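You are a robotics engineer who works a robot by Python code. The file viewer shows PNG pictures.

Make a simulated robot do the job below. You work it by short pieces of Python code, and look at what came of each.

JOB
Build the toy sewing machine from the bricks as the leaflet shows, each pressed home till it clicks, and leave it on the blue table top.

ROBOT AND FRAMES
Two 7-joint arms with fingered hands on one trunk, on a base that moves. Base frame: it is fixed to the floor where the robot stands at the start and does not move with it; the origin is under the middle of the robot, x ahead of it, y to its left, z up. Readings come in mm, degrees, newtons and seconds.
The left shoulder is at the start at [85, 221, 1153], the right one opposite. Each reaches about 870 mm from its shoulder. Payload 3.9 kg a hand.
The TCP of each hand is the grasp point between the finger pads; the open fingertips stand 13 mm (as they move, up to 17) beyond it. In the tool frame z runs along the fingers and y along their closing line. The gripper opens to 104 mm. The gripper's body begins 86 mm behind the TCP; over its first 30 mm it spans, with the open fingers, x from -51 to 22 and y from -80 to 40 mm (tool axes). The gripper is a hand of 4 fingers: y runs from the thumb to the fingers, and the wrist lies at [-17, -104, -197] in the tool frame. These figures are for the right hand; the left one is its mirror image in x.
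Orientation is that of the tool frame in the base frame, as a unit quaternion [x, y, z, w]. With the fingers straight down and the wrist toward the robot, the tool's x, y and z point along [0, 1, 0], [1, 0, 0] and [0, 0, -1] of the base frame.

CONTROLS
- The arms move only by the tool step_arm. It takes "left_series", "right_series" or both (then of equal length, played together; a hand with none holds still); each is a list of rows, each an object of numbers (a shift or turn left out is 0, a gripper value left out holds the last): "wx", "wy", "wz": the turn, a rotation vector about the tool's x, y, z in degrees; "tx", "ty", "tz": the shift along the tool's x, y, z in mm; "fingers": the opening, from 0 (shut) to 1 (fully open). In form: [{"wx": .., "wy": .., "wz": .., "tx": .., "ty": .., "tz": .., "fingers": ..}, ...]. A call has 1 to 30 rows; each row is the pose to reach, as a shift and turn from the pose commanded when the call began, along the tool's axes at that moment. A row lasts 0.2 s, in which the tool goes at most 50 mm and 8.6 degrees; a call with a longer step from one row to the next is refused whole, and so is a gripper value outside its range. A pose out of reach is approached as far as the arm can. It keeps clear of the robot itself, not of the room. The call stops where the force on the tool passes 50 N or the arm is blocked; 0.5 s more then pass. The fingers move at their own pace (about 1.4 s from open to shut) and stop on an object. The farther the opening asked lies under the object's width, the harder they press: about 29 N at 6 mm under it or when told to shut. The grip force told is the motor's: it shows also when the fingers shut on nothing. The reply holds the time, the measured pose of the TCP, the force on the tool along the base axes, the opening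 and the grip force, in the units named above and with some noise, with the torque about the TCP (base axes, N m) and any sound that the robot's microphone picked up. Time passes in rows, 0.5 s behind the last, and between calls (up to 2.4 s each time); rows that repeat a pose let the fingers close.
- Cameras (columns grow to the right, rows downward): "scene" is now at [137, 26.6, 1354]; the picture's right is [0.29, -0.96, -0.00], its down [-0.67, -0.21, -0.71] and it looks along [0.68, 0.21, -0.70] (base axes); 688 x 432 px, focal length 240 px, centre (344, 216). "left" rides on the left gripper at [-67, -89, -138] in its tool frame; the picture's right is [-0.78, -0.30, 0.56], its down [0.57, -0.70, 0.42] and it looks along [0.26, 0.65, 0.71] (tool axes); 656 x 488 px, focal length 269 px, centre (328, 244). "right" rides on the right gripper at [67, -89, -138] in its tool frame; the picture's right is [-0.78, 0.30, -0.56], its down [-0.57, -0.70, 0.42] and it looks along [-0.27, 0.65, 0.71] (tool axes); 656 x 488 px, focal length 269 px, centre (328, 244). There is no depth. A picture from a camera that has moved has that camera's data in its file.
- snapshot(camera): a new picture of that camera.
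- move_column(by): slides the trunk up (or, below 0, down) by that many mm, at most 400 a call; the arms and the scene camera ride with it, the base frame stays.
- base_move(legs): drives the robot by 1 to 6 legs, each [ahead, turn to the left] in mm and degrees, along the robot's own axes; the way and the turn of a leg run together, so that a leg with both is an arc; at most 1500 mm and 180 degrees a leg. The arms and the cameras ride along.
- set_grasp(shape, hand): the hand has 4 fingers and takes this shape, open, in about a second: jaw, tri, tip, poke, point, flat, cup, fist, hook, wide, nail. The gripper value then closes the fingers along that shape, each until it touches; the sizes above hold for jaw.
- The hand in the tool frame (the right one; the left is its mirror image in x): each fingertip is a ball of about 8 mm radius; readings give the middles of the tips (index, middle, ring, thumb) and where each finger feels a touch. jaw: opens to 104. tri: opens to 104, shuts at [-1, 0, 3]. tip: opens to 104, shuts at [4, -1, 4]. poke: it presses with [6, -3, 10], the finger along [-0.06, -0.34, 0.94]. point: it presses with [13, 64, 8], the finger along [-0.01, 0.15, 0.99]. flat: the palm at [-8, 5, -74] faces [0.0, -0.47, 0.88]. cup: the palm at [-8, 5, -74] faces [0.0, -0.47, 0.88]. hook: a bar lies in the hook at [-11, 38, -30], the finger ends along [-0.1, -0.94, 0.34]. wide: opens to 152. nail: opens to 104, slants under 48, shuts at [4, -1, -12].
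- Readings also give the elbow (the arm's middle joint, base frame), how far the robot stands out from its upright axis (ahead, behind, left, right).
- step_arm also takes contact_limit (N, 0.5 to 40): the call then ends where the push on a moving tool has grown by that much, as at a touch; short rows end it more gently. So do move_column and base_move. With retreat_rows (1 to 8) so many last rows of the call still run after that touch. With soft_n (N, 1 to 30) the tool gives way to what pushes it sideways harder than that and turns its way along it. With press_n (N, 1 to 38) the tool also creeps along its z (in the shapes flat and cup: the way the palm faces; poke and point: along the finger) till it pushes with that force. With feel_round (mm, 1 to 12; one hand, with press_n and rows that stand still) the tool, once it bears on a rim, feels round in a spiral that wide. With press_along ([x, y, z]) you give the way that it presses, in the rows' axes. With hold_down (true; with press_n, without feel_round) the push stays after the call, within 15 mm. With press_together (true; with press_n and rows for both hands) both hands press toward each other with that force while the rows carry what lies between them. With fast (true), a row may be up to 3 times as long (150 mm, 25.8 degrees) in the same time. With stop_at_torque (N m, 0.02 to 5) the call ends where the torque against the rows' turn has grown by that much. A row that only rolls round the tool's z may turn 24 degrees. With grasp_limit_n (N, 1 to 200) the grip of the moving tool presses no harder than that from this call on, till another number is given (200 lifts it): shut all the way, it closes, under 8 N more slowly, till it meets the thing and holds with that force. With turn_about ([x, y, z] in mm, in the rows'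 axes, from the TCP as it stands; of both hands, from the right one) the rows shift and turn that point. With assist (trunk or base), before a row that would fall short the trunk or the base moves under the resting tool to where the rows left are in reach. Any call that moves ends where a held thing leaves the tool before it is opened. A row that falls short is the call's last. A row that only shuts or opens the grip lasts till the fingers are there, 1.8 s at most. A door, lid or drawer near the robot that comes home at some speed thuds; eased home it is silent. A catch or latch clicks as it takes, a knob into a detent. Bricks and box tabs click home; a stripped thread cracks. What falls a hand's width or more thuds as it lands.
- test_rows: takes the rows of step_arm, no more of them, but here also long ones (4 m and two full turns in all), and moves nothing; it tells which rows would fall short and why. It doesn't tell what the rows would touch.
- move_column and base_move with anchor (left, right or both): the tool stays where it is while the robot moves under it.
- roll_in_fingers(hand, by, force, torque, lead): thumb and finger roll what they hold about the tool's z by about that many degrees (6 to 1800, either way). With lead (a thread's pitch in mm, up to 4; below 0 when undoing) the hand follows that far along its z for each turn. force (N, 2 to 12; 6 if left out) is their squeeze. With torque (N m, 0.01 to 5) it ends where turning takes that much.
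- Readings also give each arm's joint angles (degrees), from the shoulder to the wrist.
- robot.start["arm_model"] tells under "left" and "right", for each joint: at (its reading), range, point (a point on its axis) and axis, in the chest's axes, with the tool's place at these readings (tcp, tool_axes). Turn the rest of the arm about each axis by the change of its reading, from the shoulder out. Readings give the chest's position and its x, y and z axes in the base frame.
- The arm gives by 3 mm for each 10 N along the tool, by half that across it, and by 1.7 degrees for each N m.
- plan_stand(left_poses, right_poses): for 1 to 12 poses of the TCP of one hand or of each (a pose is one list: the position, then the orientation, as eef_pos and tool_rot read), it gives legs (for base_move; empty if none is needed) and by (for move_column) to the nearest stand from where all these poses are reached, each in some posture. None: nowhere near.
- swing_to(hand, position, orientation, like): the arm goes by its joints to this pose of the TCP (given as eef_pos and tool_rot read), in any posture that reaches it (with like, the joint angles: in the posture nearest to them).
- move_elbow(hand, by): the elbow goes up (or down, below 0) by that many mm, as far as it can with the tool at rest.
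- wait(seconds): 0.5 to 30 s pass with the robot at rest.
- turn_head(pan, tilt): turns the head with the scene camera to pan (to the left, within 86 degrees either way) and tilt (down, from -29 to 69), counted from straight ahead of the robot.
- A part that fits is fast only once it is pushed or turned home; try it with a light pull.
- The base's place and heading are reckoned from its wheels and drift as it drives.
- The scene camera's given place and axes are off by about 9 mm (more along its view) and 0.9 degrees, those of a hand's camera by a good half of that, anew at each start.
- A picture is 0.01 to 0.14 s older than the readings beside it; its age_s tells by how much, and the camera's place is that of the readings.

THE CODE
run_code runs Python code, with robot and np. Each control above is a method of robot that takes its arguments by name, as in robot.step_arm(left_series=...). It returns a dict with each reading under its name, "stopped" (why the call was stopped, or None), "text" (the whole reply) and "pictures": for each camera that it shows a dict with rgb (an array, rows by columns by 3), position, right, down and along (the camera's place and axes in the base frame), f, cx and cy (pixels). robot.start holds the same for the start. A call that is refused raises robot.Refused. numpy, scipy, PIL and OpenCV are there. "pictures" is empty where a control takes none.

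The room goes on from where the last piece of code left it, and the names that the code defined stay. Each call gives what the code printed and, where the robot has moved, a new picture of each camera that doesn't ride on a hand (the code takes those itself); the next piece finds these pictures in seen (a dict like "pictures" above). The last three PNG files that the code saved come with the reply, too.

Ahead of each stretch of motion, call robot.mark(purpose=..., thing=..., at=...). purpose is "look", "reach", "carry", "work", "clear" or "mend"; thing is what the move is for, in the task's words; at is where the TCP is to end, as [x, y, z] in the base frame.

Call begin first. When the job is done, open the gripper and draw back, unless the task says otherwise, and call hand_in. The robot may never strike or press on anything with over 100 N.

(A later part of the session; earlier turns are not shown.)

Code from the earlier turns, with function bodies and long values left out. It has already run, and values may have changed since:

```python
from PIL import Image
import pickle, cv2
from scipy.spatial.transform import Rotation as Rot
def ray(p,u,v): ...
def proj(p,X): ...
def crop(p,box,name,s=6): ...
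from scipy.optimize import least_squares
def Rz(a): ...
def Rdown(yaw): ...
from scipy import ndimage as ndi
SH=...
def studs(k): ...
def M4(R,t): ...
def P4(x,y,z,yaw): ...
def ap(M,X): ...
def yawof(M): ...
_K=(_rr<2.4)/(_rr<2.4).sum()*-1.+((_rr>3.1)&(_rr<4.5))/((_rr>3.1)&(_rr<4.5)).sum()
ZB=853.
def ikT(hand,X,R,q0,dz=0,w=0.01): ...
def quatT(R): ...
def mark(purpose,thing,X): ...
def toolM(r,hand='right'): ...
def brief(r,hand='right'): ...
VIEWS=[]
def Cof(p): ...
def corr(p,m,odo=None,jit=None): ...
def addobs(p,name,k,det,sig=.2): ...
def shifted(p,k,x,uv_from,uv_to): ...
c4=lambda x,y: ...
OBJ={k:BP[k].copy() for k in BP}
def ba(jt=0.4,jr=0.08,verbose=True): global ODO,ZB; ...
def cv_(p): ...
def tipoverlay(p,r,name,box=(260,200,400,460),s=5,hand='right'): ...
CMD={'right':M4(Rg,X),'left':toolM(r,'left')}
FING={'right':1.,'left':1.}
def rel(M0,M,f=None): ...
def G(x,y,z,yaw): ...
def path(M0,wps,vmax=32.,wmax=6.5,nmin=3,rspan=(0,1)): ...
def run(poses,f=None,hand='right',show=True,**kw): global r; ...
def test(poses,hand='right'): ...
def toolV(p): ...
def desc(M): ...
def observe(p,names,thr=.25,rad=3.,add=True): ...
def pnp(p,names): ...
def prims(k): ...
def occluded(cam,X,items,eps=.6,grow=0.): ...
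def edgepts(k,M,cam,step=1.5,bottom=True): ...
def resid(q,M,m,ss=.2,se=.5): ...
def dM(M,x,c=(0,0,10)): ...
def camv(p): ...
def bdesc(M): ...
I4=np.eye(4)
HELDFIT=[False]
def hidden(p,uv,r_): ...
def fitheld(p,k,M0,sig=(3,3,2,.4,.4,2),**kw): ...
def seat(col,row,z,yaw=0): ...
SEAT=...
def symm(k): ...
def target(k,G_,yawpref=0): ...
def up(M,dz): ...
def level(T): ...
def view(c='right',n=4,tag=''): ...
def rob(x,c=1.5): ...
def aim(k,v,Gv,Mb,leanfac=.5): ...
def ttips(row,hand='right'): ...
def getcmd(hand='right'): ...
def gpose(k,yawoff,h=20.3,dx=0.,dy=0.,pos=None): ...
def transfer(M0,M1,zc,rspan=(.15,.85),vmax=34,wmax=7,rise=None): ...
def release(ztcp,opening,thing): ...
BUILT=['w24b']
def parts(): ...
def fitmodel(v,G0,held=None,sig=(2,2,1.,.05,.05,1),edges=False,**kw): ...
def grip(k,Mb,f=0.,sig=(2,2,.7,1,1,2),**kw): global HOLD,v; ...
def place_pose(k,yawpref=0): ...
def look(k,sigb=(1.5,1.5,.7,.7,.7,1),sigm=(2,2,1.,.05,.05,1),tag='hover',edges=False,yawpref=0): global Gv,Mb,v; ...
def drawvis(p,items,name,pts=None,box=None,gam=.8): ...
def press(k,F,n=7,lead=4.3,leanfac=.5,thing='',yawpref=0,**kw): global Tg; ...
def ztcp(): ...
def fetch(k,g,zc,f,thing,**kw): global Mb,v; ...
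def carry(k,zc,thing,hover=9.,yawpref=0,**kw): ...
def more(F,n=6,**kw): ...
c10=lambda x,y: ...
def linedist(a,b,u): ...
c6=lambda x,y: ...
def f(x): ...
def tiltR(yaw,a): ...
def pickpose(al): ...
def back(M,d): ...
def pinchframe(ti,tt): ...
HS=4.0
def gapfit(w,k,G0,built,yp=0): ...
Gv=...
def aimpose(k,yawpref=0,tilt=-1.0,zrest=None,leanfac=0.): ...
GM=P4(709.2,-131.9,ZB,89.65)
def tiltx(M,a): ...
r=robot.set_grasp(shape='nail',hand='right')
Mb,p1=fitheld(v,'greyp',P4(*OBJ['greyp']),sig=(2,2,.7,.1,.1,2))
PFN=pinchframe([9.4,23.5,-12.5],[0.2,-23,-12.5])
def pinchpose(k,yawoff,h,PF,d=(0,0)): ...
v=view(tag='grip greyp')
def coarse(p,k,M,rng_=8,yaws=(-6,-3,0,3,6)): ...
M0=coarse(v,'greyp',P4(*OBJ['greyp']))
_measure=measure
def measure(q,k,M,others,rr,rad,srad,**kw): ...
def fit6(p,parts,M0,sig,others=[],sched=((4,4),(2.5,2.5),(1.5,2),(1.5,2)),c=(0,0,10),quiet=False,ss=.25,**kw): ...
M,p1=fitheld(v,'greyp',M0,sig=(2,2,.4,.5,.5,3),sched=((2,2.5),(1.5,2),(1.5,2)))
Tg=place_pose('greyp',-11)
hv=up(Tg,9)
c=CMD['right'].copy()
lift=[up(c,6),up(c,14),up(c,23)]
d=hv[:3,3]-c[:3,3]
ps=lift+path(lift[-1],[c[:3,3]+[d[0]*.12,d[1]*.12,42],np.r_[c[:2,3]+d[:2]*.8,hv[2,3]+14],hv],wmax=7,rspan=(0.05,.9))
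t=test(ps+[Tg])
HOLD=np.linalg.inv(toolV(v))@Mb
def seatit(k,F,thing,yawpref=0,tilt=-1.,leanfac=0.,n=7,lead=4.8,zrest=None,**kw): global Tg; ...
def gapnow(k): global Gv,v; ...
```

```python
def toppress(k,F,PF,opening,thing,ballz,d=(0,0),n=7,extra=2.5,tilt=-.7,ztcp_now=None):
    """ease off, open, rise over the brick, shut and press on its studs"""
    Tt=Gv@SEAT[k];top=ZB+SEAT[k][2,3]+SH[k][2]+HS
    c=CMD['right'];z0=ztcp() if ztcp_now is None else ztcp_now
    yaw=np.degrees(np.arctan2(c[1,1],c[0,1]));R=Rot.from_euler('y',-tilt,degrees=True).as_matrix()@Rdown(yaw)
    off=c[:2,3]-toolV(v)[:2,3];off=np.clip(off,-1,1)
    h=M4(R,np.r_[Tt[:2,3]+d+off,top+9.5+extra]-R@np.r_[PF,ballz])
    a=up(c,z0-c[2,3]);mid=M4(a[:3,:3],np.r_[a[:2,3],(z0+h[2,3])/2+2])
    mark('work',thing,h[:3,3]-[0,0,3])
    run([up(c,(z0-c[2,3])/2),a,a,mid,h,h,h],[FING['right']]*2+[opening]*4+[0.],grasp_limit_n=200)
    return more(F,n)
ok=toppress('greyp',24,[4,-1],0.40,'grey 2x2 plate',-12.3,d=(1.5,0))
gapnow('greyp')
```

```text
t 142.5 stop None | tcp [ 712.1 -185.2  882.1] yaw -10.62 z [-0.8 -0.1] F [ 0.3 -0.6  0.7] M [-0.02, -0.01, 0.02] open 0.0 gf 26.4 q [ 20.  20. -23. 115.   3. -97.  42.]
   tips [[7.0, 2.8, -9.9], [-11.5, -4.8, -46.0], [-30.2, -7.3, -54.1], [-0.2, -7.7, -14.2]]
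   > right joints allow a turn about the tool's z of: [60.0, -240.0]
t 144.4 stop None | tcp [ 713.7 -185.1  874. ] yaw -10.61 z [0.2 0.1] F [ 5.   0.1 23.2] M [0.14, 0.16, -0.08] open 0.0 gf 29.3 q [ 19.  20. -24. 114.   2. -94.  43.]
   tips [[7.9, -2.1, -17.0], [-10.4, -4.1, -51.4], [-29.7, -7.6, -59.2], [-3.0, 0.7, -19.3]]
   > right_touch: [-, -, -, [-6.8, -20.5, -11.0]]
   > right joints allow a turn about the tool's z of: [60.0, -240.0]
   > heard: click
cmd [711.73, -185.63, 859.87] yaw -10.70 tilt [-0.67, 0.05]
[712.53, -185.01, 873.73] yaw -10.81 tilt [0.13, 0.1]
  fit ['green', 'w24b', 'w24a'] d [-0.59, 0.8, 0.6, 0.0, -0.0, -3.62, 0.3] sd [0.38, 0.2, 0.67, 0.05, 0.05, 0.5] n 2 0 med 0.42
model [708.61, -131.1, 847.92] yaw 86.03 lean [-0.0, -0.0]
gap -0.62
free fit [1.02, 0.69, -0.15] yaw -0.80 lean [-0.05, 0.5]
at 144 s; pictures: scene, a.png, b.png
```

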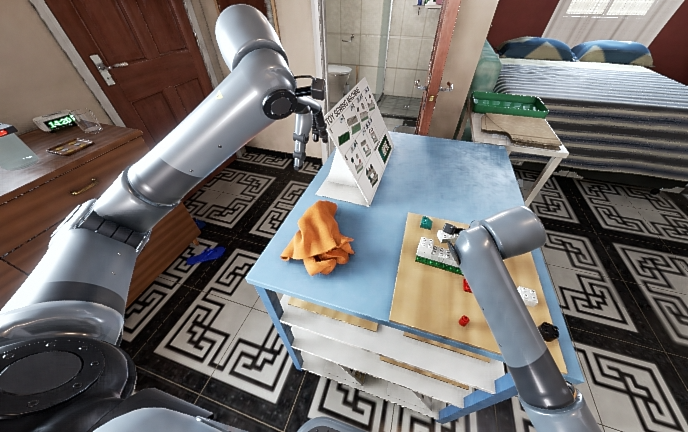

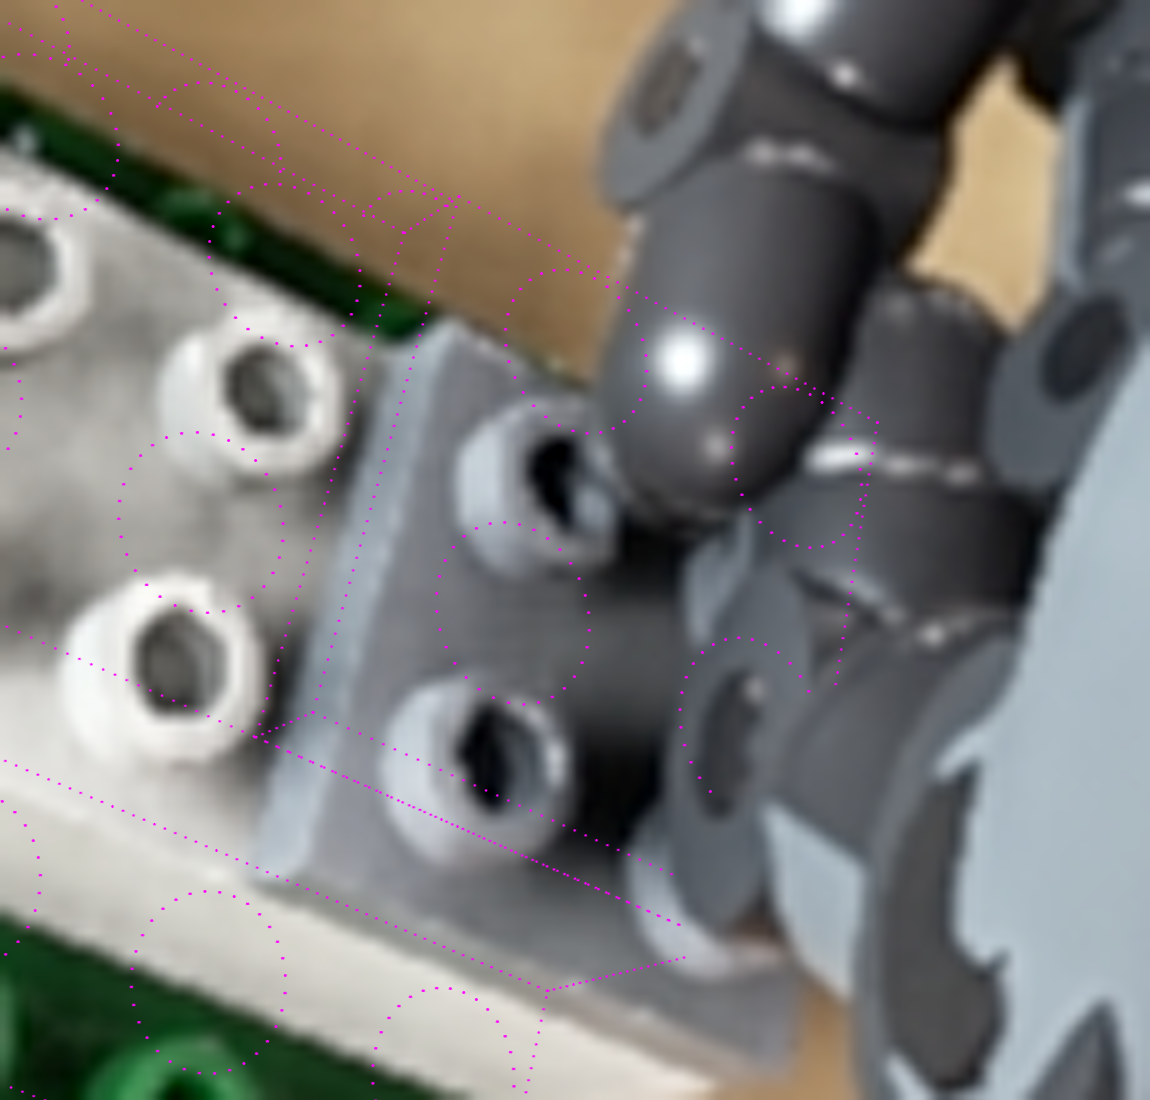

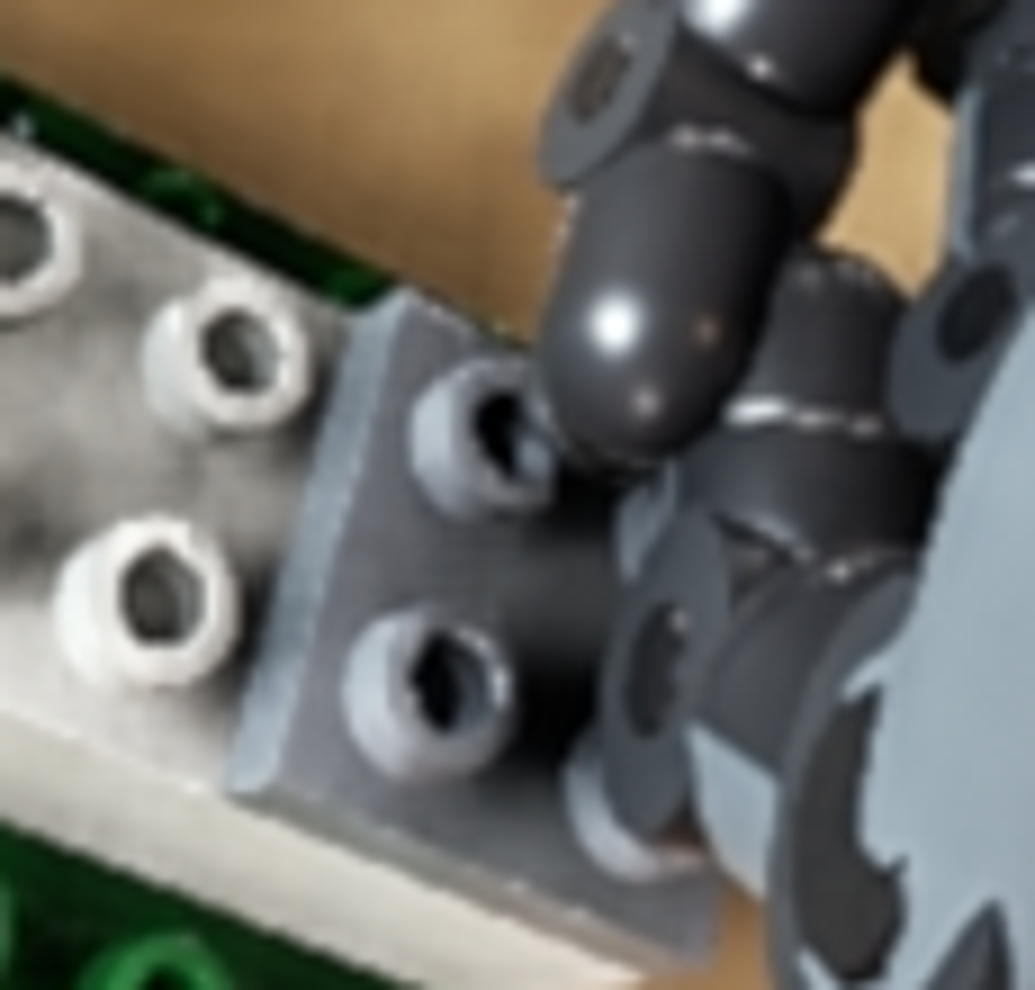

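```python
c=CMD['right'].copy();mark('clear','grey 2x2 plate',c[:3,3]+[0,0,42])
run([up(c,8),up(c,18),up(c,30),up(c,40),up(c,44)],[0,0,0.2,0.41,0.41])
BUILT.append('greyp')
def relocate(p,G0,rng_=12,yaws=np.arange(-8,8.1,1),others=[]):
    q=cv_(p);g=np.log(p['rgb'].astype(np.float32).max(2)+25);cam=q['position'];al=[(a,G0@m) for a,m in parts()]
    a=np.arange(-85,85.01,.25);b=np.arange(-55,55.01,.25);GX,GY=np.meshgrid(a,b);F={};Ss=[]
    for i,(k,m) in enumerate(parts()):
        S_=ap(m,studs(k));hs=occluded(cam,ap(G0,S_),al[:i]+al[i+1:]+others,grow=2.)
        for s,h in zip(S_,hs):
            if h or hidden(p,proj(q,ap(G0,s)),p['r']): continue
            z=round(s[2],1);Ss.append((s,z))
            if z not in F:
                uv=proj(q,ap(G0,np.stack([GX,GY,0*GX+z],-1))).astype(np.float32)
                F[z]=cv2.filter2D(cv2.remap(g,uv[...,0]-.5,uv[...,1]-.5,cv2.INTER_CUBIC,borderMode=cv2.BORDER_REPLICATE),-1,_K.astype(np.float32))
    d=np.arange(-rng_,rng_+.01,.5);DX,DY=np.meshgrid(d,d);bst=(-99,)
    for y in yaws:
        sc=sum(np.minimum(.8,ndi.map_coordinates(F[z],[((Rz(y)@s)[1]+DY+55)*4,((Rz(y)@s)[0]+DX+85)*4],order=1)) for s,z in Ss);j=np.unravel_index(sc.argmax(),sc.shape)
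        if sc[j]>bst[0]:bst=(sc[j],DX[j],DY[j],y)
    G1=G0@P4(bst[1],bst[2],0,bst[3]);print('coarse',np.round(bst,1),len(Ss))
    return fit6(p,parts(),G1,(2,2,.7,.05,.05,1),others=others,c=(0,0,6),useedges=False,sched=((2,2.5),(2,2),(2,2)))
v=view(tag='after greyp');Gv,p2=relocate(v,GM);print(bdesc(Gv),'|',desc(toolV(v)),desc(CMD['right']))
drawvis(v,[(a,Gv@m) for a,m in parts()],'a.png',p2)
Mw,_=fit6(v,[('greyp',I4)],up(Gv@SEAT['greyp'],.5),(.05,.05,3,2,2,.05),others=[(a,Gv@m) for a,m in parts()[:-1]]);print(bdesc(np.linalg.inv(Gv@SEAT['greyp'])@Mw))
pts=observe(v,['redp','needle','w28','slope','w22b'],add=False)
```

```text
t 145.9 stop None | tcp [ 712.3 -185.7  904.3] yaw -10.62 z [-0.8 -0.1] F [-0.3  0.2 -0.2] M [0.01, 0.03, 0.0] open 41.5 gf 0.1 q [  23.   20.  -22.  116.    4. -100.   42.]
   tips [[10.3, 26.7, -12.1], [-11.5, -2.6, -46.1], [-30.1, -6.9, -54.0], [0.4, -29.6, -13.8]]
   > right joints allow a turn about the tool's z of: [50.0, -240.0]
coarse [19.1  0.   9.  -4. ] 24
  fit ['green', 'w24b', 'w24a'] d [-0.02, 0.03, -0.58, 0.03, 0.03, 0.11, 0.3] sd [0.05, 0.04, 0.12, 0.05, 0.05, 0.05] n 24 0 med 0.44
[700.18, -131.81, 846.74] yaw 85.76 lean [0.03, -0.03] | [711.11, -185.91, 903.96] yaw -10.73 tilt [-0.71, -0.13] [711.73, -185.63, 903.87] yaw -10.70 tilt [-0.67, 0.05]
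  fit ['greyp'] d [-0.01, 0.01, -4.94, -2.52, -1.64, 0.01, 0.18] sd [0.05, 0.05, 0.26, 0.95, 0.98, 0.05] n 0 60 med 0.33
[-0.41, -0.31, -4.42] yaw -0.03 lean [2.39, 1.82]
redp 4 offset [-0.68, 0.0]
w28 10 offset [-1.0, 0.08]
slope 2 offset [-0.68, -0.48]
w22b 4 offset [-0.85, 0.21]
at 146 s; pictures: scene, a.png
```

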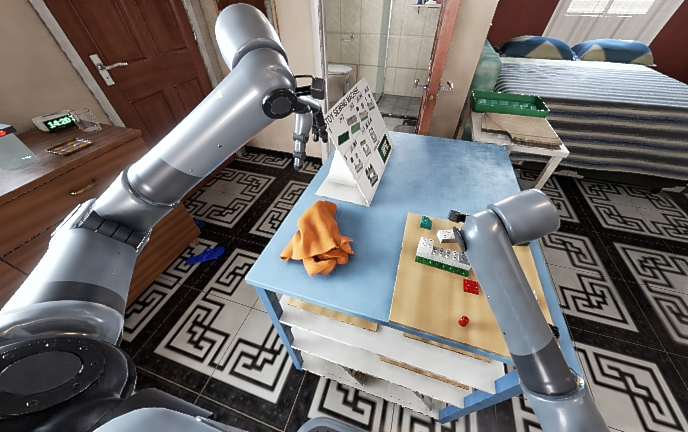

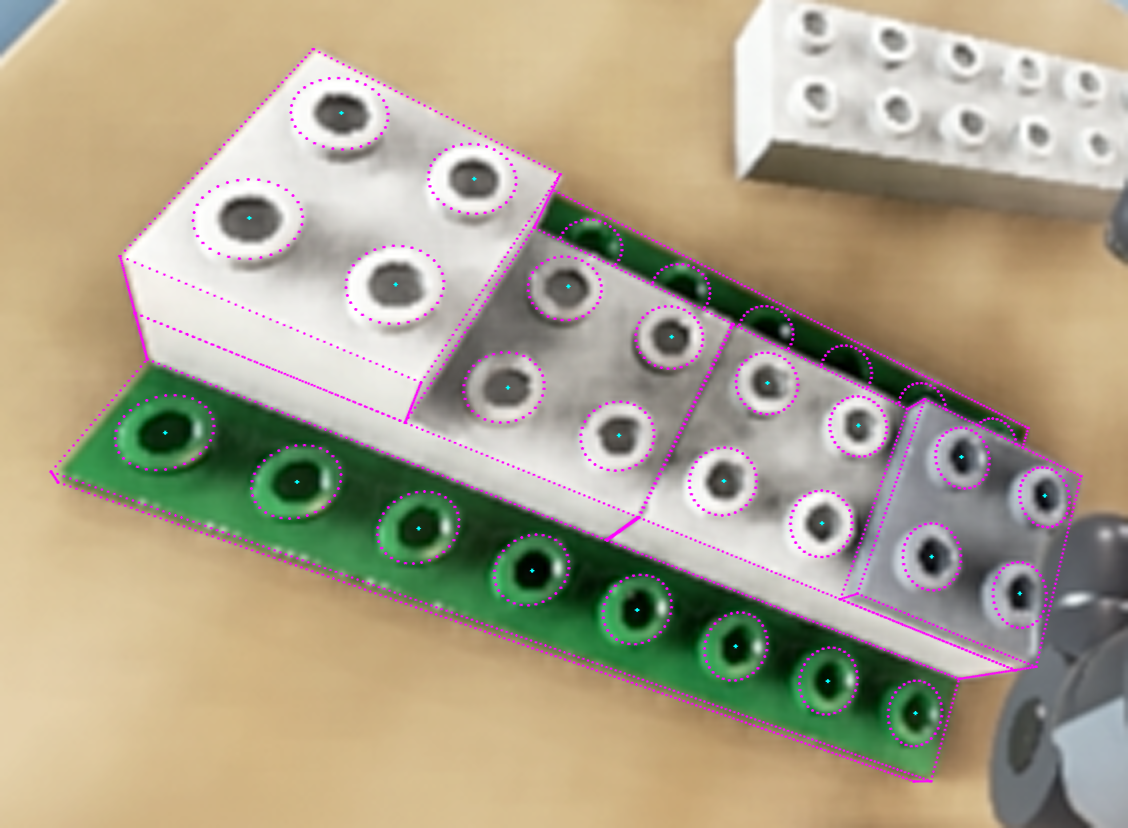

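```python
GM=P4(Gv[0,3]+.5,Gv[1,3],ZB,yawof(Gv))
w=[x for x in VIEWS if x['tag']=='nail greyp'][0];q=cv_(w);Ti=np.linalg.inv(toolV(w))
for uv,xp in (((371.3,287.5),-2),((366,301),-4),((378,253),-2),((346,229),19),((353,262),19)):
    o,d=ray(q,*uv);o=ap(Ti,o);d=Ti[:3,:3]@d;print(uv,o+d*(xp-o[0])/d[0])
im=Image.fromarray((255*(w['rgb']/255.)**.55).astype(np.uint8)).crop((310,190,440,340));im.resize((im.width*7,im.height*7),Image.BICUBIC).save('a.png')
sv=view('scene');crop(sv,(400,185,520,300),'b.png',8)
```

```text
(371.3, 287.5) [ -2.    2.6 -31.6]
(366, 301) [ -4.   -3.3 -26.9]
(378, 253) [ -2.  29. -30.]
(346, 229) [ 19.   39.  -20.1]
(353, 262) [ 19.    0.  -42.1]
at 146 s; pictures: a.png, b.png
```

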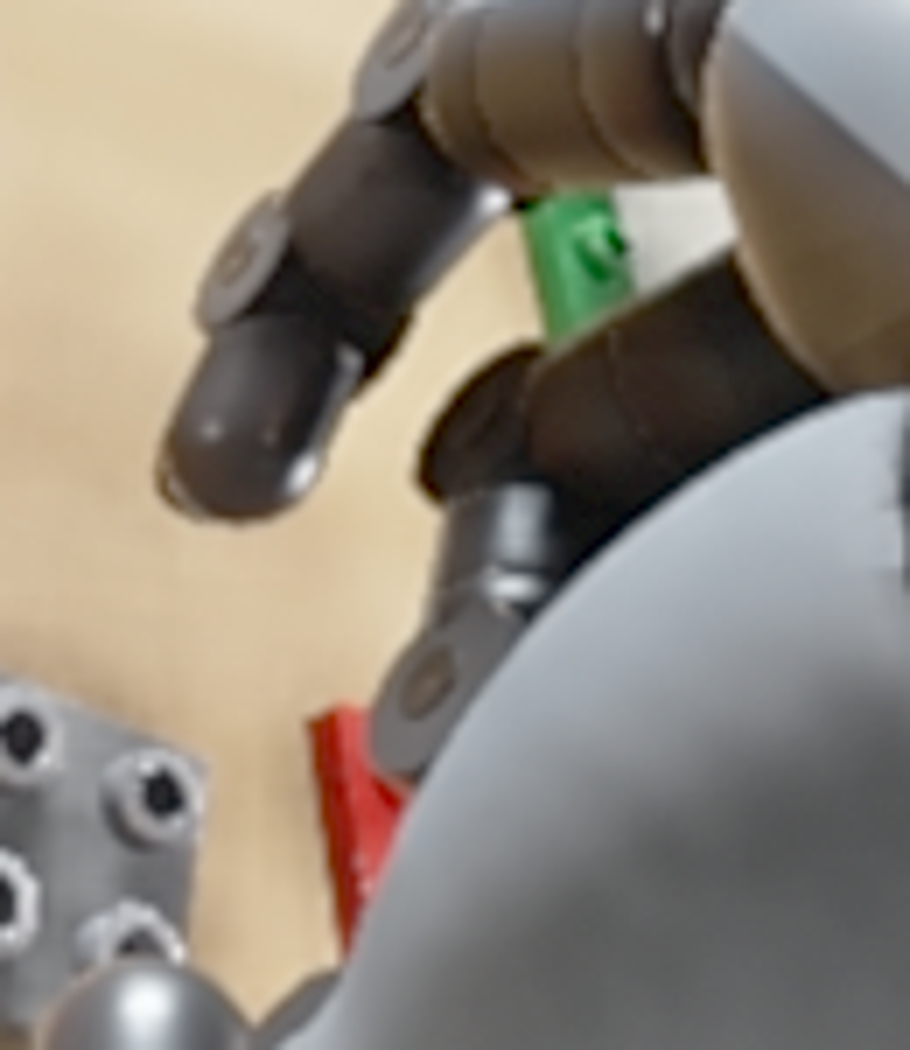

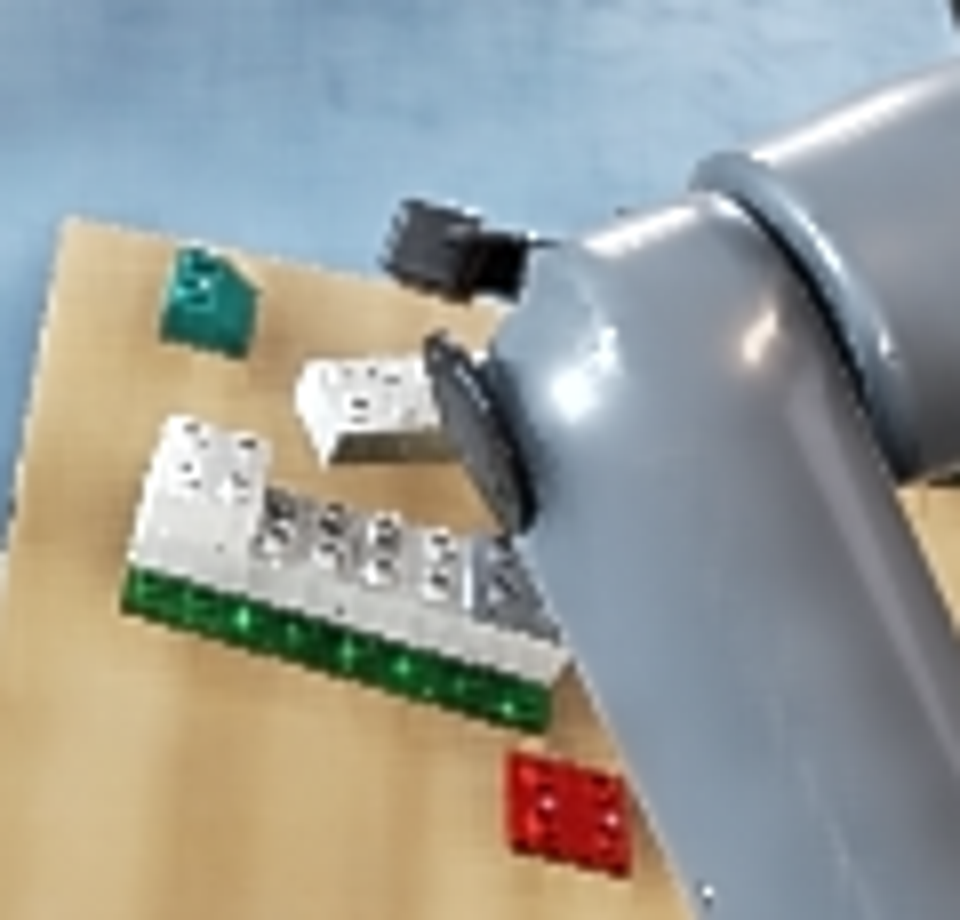

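```python
OBJ['redp']=np.array([638.2,-197.2,ZB,-0.1]);b=OBJ['redp']
def npose(x,y,h,yaw,lean=0,PF=None): return M4(tiltR(yaw,lean),[x,y,ZB+h])@np.linalg.inv(PFN if PF is None else PF)
g=npose(b[0]-1,b[1],12.3,90,-22);print(desc(g),'ring',ap(g,[[-43,35,-30],[-30,35,-30],[-20,39,-21]])-[0,0,ZB])
c=CMD['right'].copy()
ps=path(c,[np.r_[c[0,3]-25,c[1,3]-3,c[2,3]],np.r_[g[0,3]-3,g[1,3],g[2,3]+35],g],wmax=7.5,rspan=(0,.8));t=test(ps);print([p[:3,3].round().astype(int).tolist() for p in ps])
print([round(ap(p,[[-43,35,-30],[-20,39,-21],[10,28,-3],[0,-30,-3]])[:,2].min()-ZB) for p in ps])
if 'every row' in t:
    mark('reach','red 2x2 plate',g[:3,3]);run(ps,0.41)
    v=view(tag='at redp');Mb,p1=fitheld(v,'redp',coarse(v,'redp',P4(*b),4,(0,)),sig=(2,2,.5,.1,.1,2));print(bdesc(Mb))
    print('tips in plate',ap(np.linalg.inv(Mb)@toolV(v),np.array(r['right_fingertips'])[[0,3]]))
    drawvis(v,[('redp',Mb)],'a.png',p1,box=(270,215,410,385))
```

```text
[646.2, -198.38, 849.78] yaw 79.61 tilt [21.46, -0.0] ring [[ 680.4 -172.4   48.6]
 [ 668.6 -169.9   43.8]
 [ 663.5 -164.    32.1]]
every row is in reach
right fingertips at the last pose, as now bent (base frame): [[659.0, 25.0, 859.0], [670.0, -7.0, 896.0], [685.0, -10.0, 910.0], [674.0, -30.0, 859.0]]
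[[710, -186, 904], [707, -186, 904], [704, -186, 904], [700, -187, 904], [695, -187, 904], [689, -188, 904], [684, -189, 904], [677, -190, 903], [669, -192, 901], [661, -194, 899], [654, -196, 895], [648, -197, 892], [644, -198, 888], [643, -198, 884], [643, -198, 880], [643, -198, 875], [644, -198, 870], [644, -198, 864], [645, -198, 859], [645, -198, 855], [646, -198, 852], [646, -198, 850]]
[59, 59, 59, 59, 58, 58, 57, 56, 54, 51, 48, 44, 40, 37, 33, 28, 23, 18, 13, 8, 5, 3]
t 150.6 stop None | tcp [ 645.9 -198.4  848.7] yaw 79.73 z [21.3 -0.1] F [ 0.3  1.  -0.2] M [-0.01, 0.01, -0.02] open 42.6 gf 0.0 q [  3.  45. -12. 128.  62. -68. -48.]
   tips [[10.7, 27.6, -12.3], [-11.5, -2.6, -46.1], [-30.1, -6.9, -54.0], [1.3, -30.3, -13.4]]
   > right joints allow a turn about the tool's z of: [90.0, -230.0]
  fit ['redp'] d [0.15, -0.02, -0.09, -0.01, -0.03, 0.23, 0.55] sd [0.37, 0.21, 0.29, 0.1, 0.1, 0.38] n 4 93 med 0.18
[638.35, -196.97, 847.23] yaw 0.13 lean [-0.03, 0.01]
tips in plate [[ -2.8  26.9  12. ]
 [ -5.1 -31.7  12.3]]
at 151 s; pictures: scene, a.png
```

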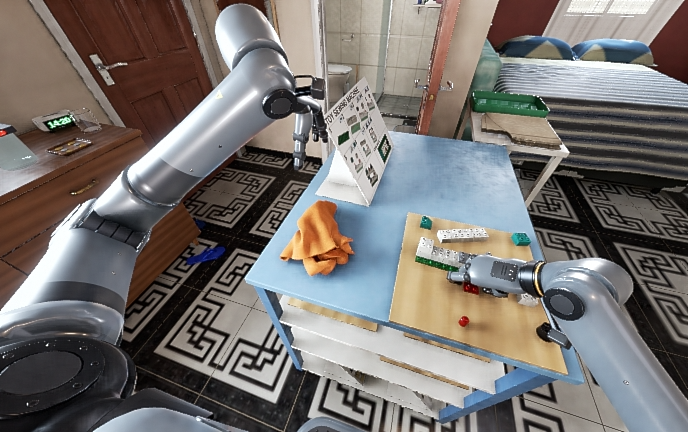

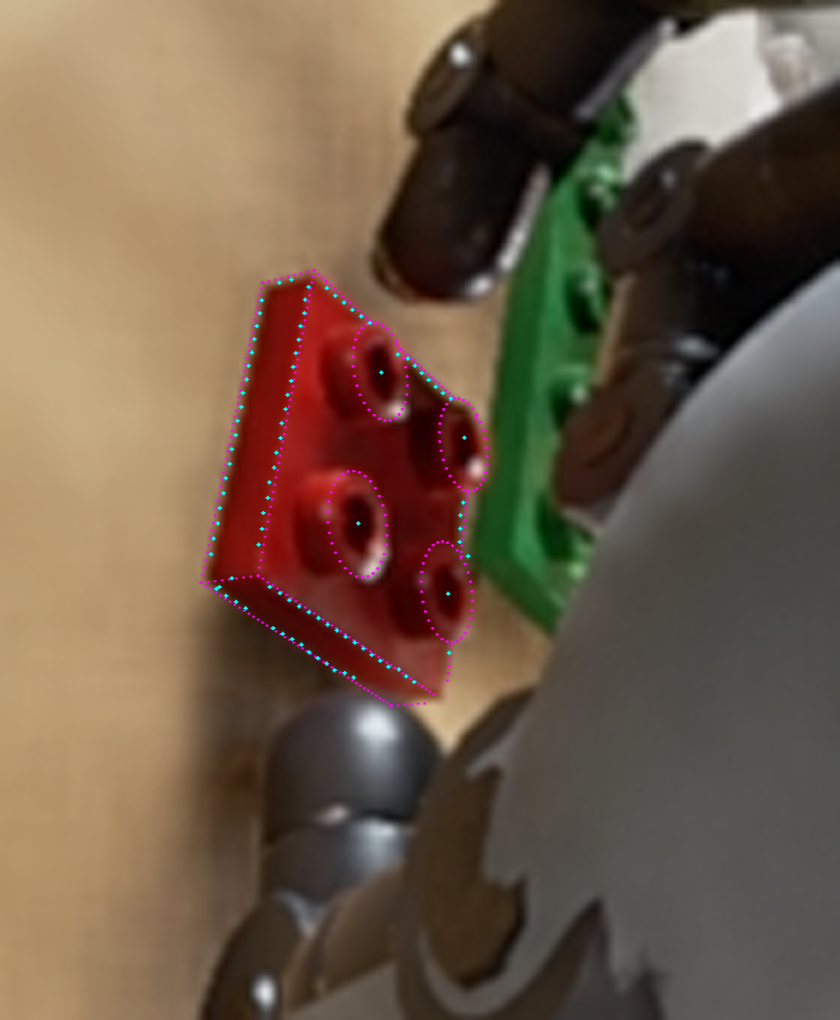

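```python
g=CMD['right'].copy();g[:3,3]+=[2.5,1.5,-1.5]
mark('work','red 2x2 plate',g[:3,3]-[24,0,6])
run([g,g],[0.41,0.],grasp_limit_n=4)
pc=ap(g,PFN[:3,3]);n=6
ps=[npose(pc[0]-25*s,pc[1],pc[2]-ZB-1.*s,90,-22*(1-s)) for s in (.1,.27,.5,.73,.9,1)]
run(ps+[ps[-1]],[0.]*6+[0.39])
v=view(tag='dragged redp');M0=coarse(v,'redp',P4(613.5,-197,ZB,0),9,(-12,-9,-6,-3,0,3,6,9,12));Mb,p1=fitheld(v,'redp',M0,sig=(2,2,.5,.1,.1,3),sched=((2,2.5),(1.5,2),(1.5,2)));print(bdesc(Mb))
tp=ap(np.linalg.inv(Mb)@toolV(v),np.array(r['right_fingertips'])[[0,3]]);print('tips in plate',tp)
drawvis(v,[('redp',Mb)],'a.png',p1,box=(270,215,410,385))
```

```text
t 152.3 stop None | tcp [ 648.8 -197.7  849.5] yaw 79.62 z [21.4 -0.2] F [-0.1  0.9  1.9] M [0.01, 0.03, 0.01] open 25.8 gf 4.3 q [  4.  45. -13. 128.  62. -67. -48.]
   tips [[8.9, 19.1, -11.4], [-10.6, -2.7, -49.7], [-29.8, -7.0, -58.4], [-0.3, -22.5, -12.8]]
   > right_touch: [[6.8, 14.1, -6.6], -, -, [5.1, -18.2, -6.6]]
   > right joints allow a turn about the tool's z of: [80.0, -230.0]
t 154.9 stop None | tcp [ 618.7 -197.   845. ] yaw 78.86 z [ 0.1 -0.1] F [ 0.6  0.5 -0.1] M [0.01, 0.02, -0.03] open 41.0 gf 0.1 q [ 13.  46. -14. 120.  76. -83. -38.]
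   tips [[9.5, 27.1, -11.5], [-10.4, -3.0, -45.7], [-29.7, -7.1, -54.8], [0.8, -29.2, -13.4]]
   > right joints allow a turn about the tool's z of: [140.0, -170.0]
  fit ['redp'] d [-0.05, 0.22, -0.33, -0.03, -0.01, 1.52, 0.51] sd [0.2, 0.19, 0.36, 0.1, 0.1, 0.31] n 4 93 med 0.24
[612.95, -196.28, 846.99] yaw -1.48 lean [-0.01, 0.03]
tips in plate [[  2.1  28.1   9.1]
 [  1.2 -28.9  11. ]]
at 155 s; pictures: scene, a.png
```

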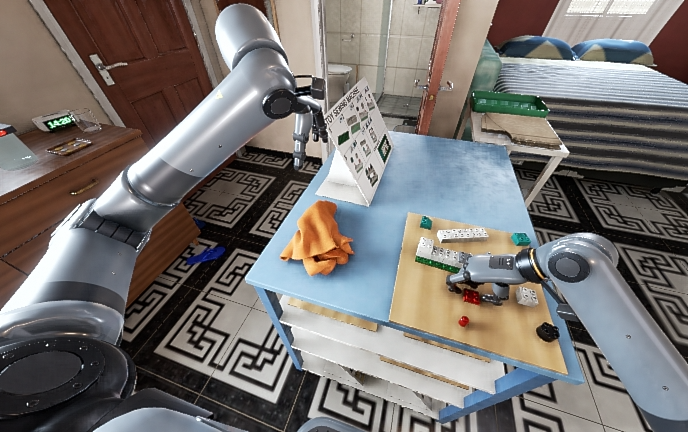

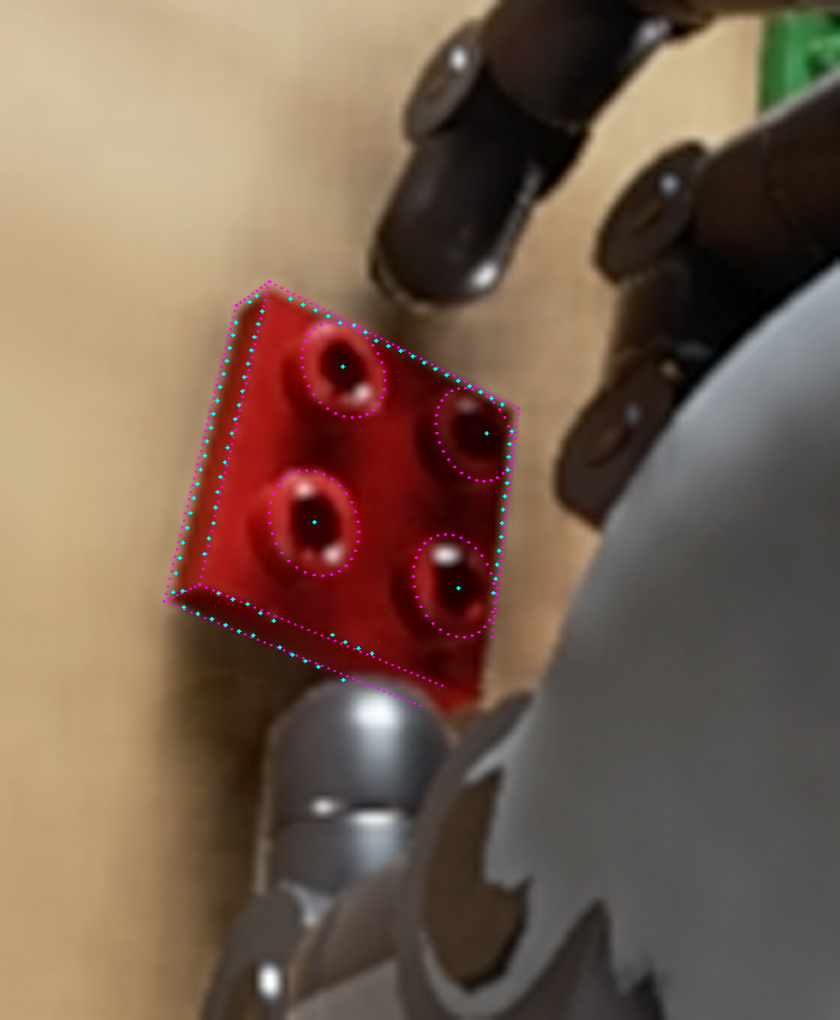

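```python
c=CMD['right'].copy();c=dM(c,np.array([-1.4,0,-1.,0,0,-1.5]),PFN[:3,3])
mark('reach','red 2x2 plate',c[:3,3])
run([c]*3,press_n=3,show=False)
run([CMD['right']]*4,0.,press_n=3,grasp_limit_n=8)
CMD['right']=getcmd()
v=view(tag='grip redp');print(desc(toolV(v)),'|',desc(CMD['right']))
M,p1=fitheld(v,'redp',coarse(v,'redp',P4(Mb[0,3],Mb[1,3],ZB,yawof(Mb)),6),sig=(2,2,.5,.7,.7,3),sched=((2,2.5),(1.5,2),(1.5,2)));HOLD=np.linalg.inv(toolV(v))@M;print(bdesc(M),'in tool',bdesc(HOLD))
print('tips in plate',ap(np.linalg.inv(HOLD),np.array(r['right_fingertips'])[[0,3]]))
Tg=place_pose('redp',-15);hv=up(Tg,10);print(desc(hv))
c=CMD['right'].copy();mark('carry','red 2x2 plate',Tg[:3,3])
lift=[up(c,6),up(c,14),up(c,23)];d=hv[:3,3]-c[:3,3]
ps=lift+path(lift[-1],[c[:3,3]+[d[0]*.12,d[1]*.12,50],np.r_[c[:2,3]+d[:2]*.7,hv[2,3]+14],hv],wmax=7,rspan=(0.05,.9));t=test(ps+[Tg]);print([p[:3,3].round().astype(int).tolist() for p in ps])
if 'every row' in t and r['right_opening']>22:
    run(ps);look('redp',sigb=(2,2,.8,4,4,3),yawpref=-15)
    drawvis(v,[('redp',Mb)],'b.png',box=(280,245,370,335))
```

```text
t 157.0 stop None | tcp [ 618.4 -196.5  843.1] yaw 77.71 z [0.1 0.1] F [-0.2 -0.9  3.6] M [-0.0, 0.02, -0.02] open 28.0 gf 8.4 q [ 12.  46. -14. 121.  75. -82. -37.]
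   tips [[8.6, 20.2, -12.1], [-10.8, -3.3, -49.4], [-29.7, -6.9, -57.0], [0.0, -23.3, -12.9]]
   > right_touch: [[7.1, 14.4, -8.8], -, -, [3.2, -17.0, -9.1]]
   > right joints allow a turn about the tool's z of: [140.0, -170.0]
[618.7, -196.61, 842.78] yaw 77.48 tilt [0.27, 0.07] | [617.95, -196.82, 841.66] yaw 77.26 tilt [-0.01, -0.03]
  fit ['redp'] d [-0.16, 0.3, -0.24, -0.94, -0.37, 0.14, 0.5] sd [0.24, 0.23, 0.41, 0.45, 0.44, 0.32] n 4 72 med 0.27
[613.6, -196.42, 847.09] yaw -1.34 lean [-0.37, 0.94] in tool [5.01, -0.91, -4.33] yaw 168.81 lean [0.32, 0.96]
tips in plate [[  0.6  21.3   8.1]
 [  0.6 -23.1   8.2]]
[703.85, -89.01, 897.78] yaw -15.42 tilt [0.0, 0.0]
every row is in reach
right fingertips at the last pose, as now bent (base frame): [[718.0, 132.0, 900.0], [696.0, 111.0, 937.0], [693.0, 92.0, 945.0], [676.0, 122.0, 902.0]]
[[618, -197, 848], [618, -197, 856], [618, -197, 865], [619, -196, 867], [620, -195, 871], [621, -193, 876], [623, -190, 882], [625, -187, 888], [629, -184, 892], [632, -179, 895], [637, -173, 899], [643, -166, 902], [649, -158, 905], [655, -150, 907], [662, -142, 909], [668, -134, 911], [674, -126, 912], [680, -119, 912], [685, -113, 911], [689, -107, 909], [694, -102, 906], [697, -97, 903], [700, -94, 901], [702, -91, 899], [704, -89, 898]]
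t 162.5 stop None | tcp [703.6 -87.  897.8] yaw -15.16 z [-0.   0.3] F [0.3 0.2 0.2] M [-0.02, -0.01, 0.02] open 25.8 gf 7.8 q [  33.   22.  -41.  112.    6. -104.   65.]
   tips [[8.7, 18.3, -12.0], [-11.1, -2.3, -56.8], [-30.1, -5.5, -63.6], [0.9, -22.5, -12.4]]
   > right_touch: [[5.2, 14.1, -7.4], -, -, [2.4, -16.2, -6.4]]
   > right joints allow a turn about the tool's z of: [20.0, -250.0]
[703.7, -88.73, 897.76] yaw -15.18 tilt [0.03, -0.01] | [703.85, -89.01, 897.78] yaw -15.42 tilt [0.0, 0.0]
  fit ['redp'] d [-1.05, 0.22, -1.84, 0.34, -4.25, -1.0, 0.58] sd [0.27, 0.33, 0.57, 0.7, 0.73, 0.36] n 4 79 med 0.29
  fit ['green', 'w24b', 'w24a'] d [0.82, -0.4, 0.21, -0.0, 0.0, 0.15, 0.3] sd [0.56, 0.5, 0.92, 0.05, 0.05, 0.6] n 2 0 med 0.15
model [701.5, -132.22, 847.53] yaw 85.92 lean [0.0, 0.0]
brick in seat frame [-0.87, -1.16, 7.93] yaw -0.90 lean [0.49, -3.24]
at 163 s; pictures: scene, a.png, b.png
```

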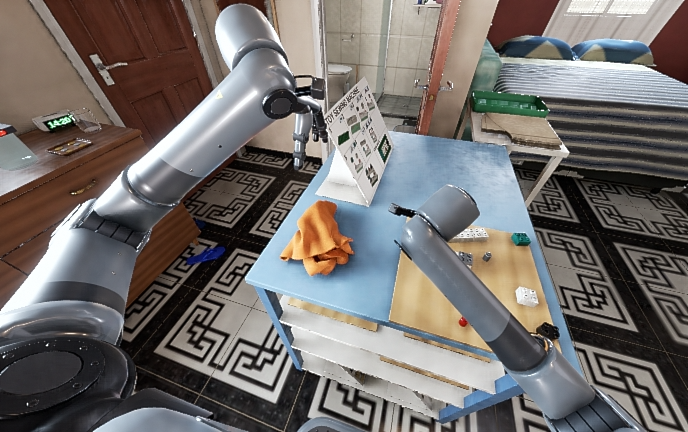

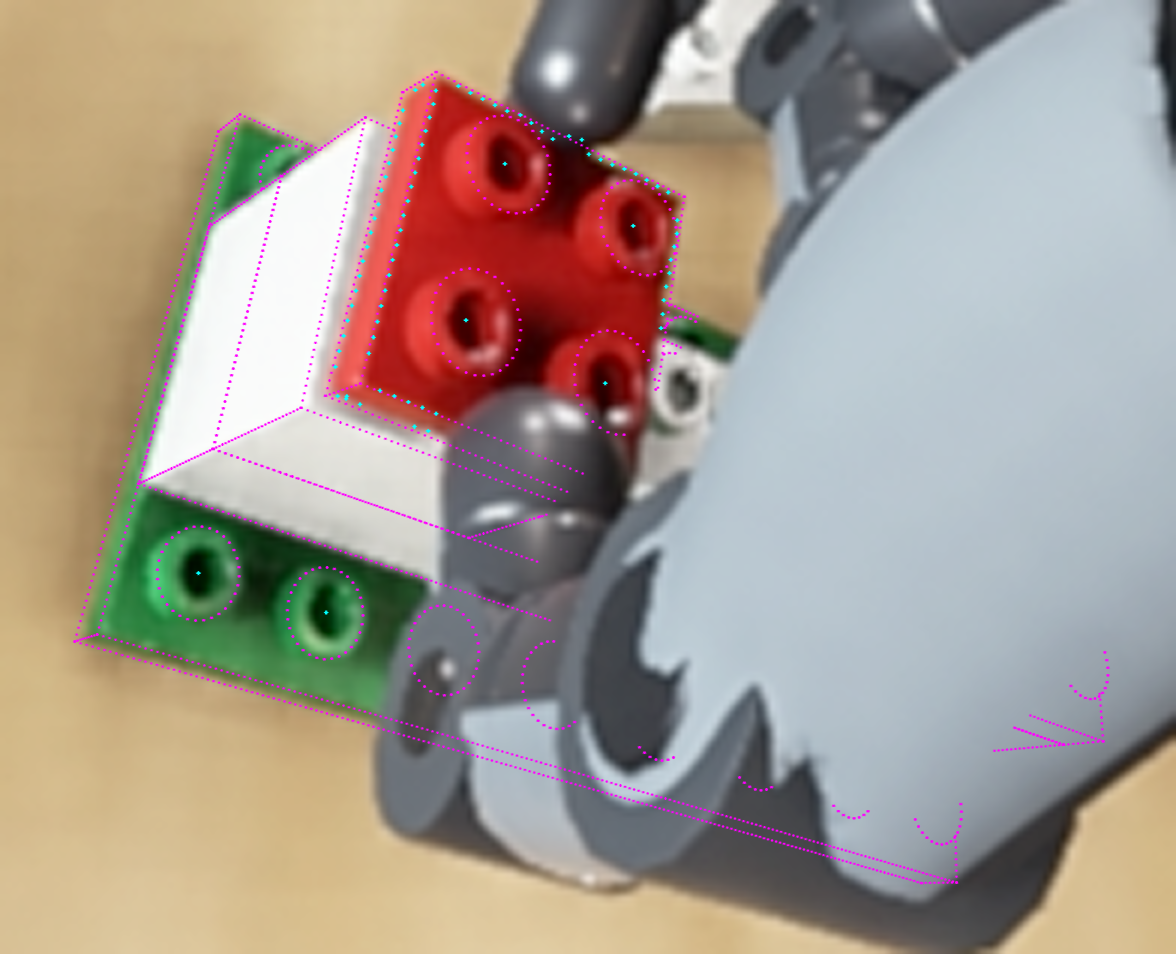

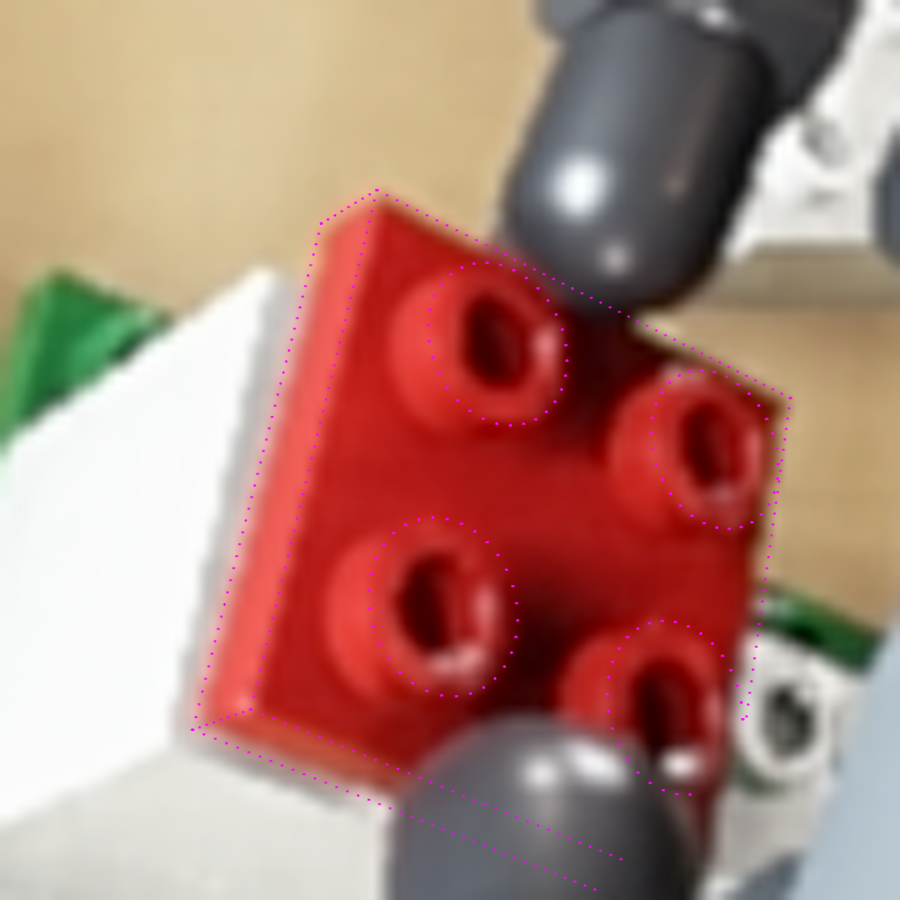

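```python
Gv,p2=fit6(v,parts(),GM,(1.5,1.5,.6,.05,.05,.2),others=[('redp',Mb)],c=(48,0,30),useedges=True,sched=((2,2.5),(1.5,2),(1.5,2)));print(bdesc(Gv))
print('brick in seat frame',bdesc(np.linalg.inv(target('redp',Gv,-15))@Mb))
HOLD=np.linalg.inv(toolV(v))@Mb
ok=seatit('redp',9,'red 2x2 plate',yawpref=-15,tilt=-.3,leanfac=.9,n=6)
def gapnow(k,edges=True):
    global v,Gv
    v=view(tag='pressed '+k);print(desc(toolV(v)))
    Gv,_=fit6(v,parts(),Gv,(2,2,.7,.05,.05,.5),others=[(k,Gv@SEAT[k])],c=SEAT[k][:3,3],useedges=edges,sched=((3,3),(2,2.5),(1.5,2)));print('model',bdesc(Gv))
    HELDFIT[0]=True;oth=[(a,Gv@m) for a,m in parts()]
    try:
        Mw,p1=fit6(v,[(k,I4)],up(Gv@SEAT[k],1),(.05,.05,3,3,3,.3),quiet=True,c=(0,0,0),bottom=False,sched=((2.5,3),(2,2.5),(1.5,2)));print('if on studs',bdesc(np.linalg.inv(Gv@SEAT[k])@Mw))
    finally: HELDFIT[0]=False
    c=proj(cv_(v),ap(Gv@SEAT[k],[0,0,5])).astype(int);box=(max(0,c[0]-60),c[1]-55,c[0]+55,min(488,c[1]+55))
    drawvis(v,[(k,Gv@SEAT[k])]+oth,'a.png',box=box);crop(v,box,'b.png',9)
gapnow('redp')
```

```text
fit ['green', 'w24b', 'w24a'] d [0.62, -0.89, 0.66, -0.0, 0.01, -0.15, 0.32] sd [0.1, 0.14, 0.34, 0.05, 0.05, 0.08] n 2 292 med 0.34
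[701.17, -132.7, 847.98] yaw 85.62 lean [0.01, 0.0]
brick in seat frame [-1.37, -1.13, 7.48] yaw -0.59 lean [0.51, -3.25]
aim [704.79, -90.47, 890.32] yaw -14.84 tilt [-3.25, -0.26]
t 164.4 stop None | tcp [704.  -90.  893.5] yaw -14.69 z [-3.  -0.2] F [-0.4 -0.5  7.5] M [0.03, 0.07, 0.0] open 26.8 gf 8.2 q [  34.   21.  -40.  110.    8. -105.   63.]
   tips [[9.1, 20.2, -10.8], [-11.1, -2.3, -56.8], [-29.9, -4.7, -64.2], [-0.1, -21.7, -14.3]]
   > right_touch: [[8.1, 15.3, -11.3], -, -, [0.7, -16.4, -7.8]]
   > right joints allow a turn about the tool's z of: [20.0, -240.0]
cmd [704.83, -90.53, 888.86] yaw -14.79 tilt [-3.26, -0.27]
[704.83, -90.83, 892.42] yaw -14.74 tilt [-3.09, -0.35]
  fit ['green', 'w24b', 'w24a'] d [0.1, 0.63, -0.06, -0.0, 0.03, 0.13, 0.3] sd [0.1, 0.15, 0.38, 0.05, 0.05, 0.09] n 2 284 med 0.29
model [701.37, -132.08, 847.92] yaw 85.75 lean [0.04, 0.0]
if on studs [-0.0, 0.0, 3.13] yaw -0.08 lean [1.8, -1.31]
at 164 s; pictures: scene, a.png, b.png
```

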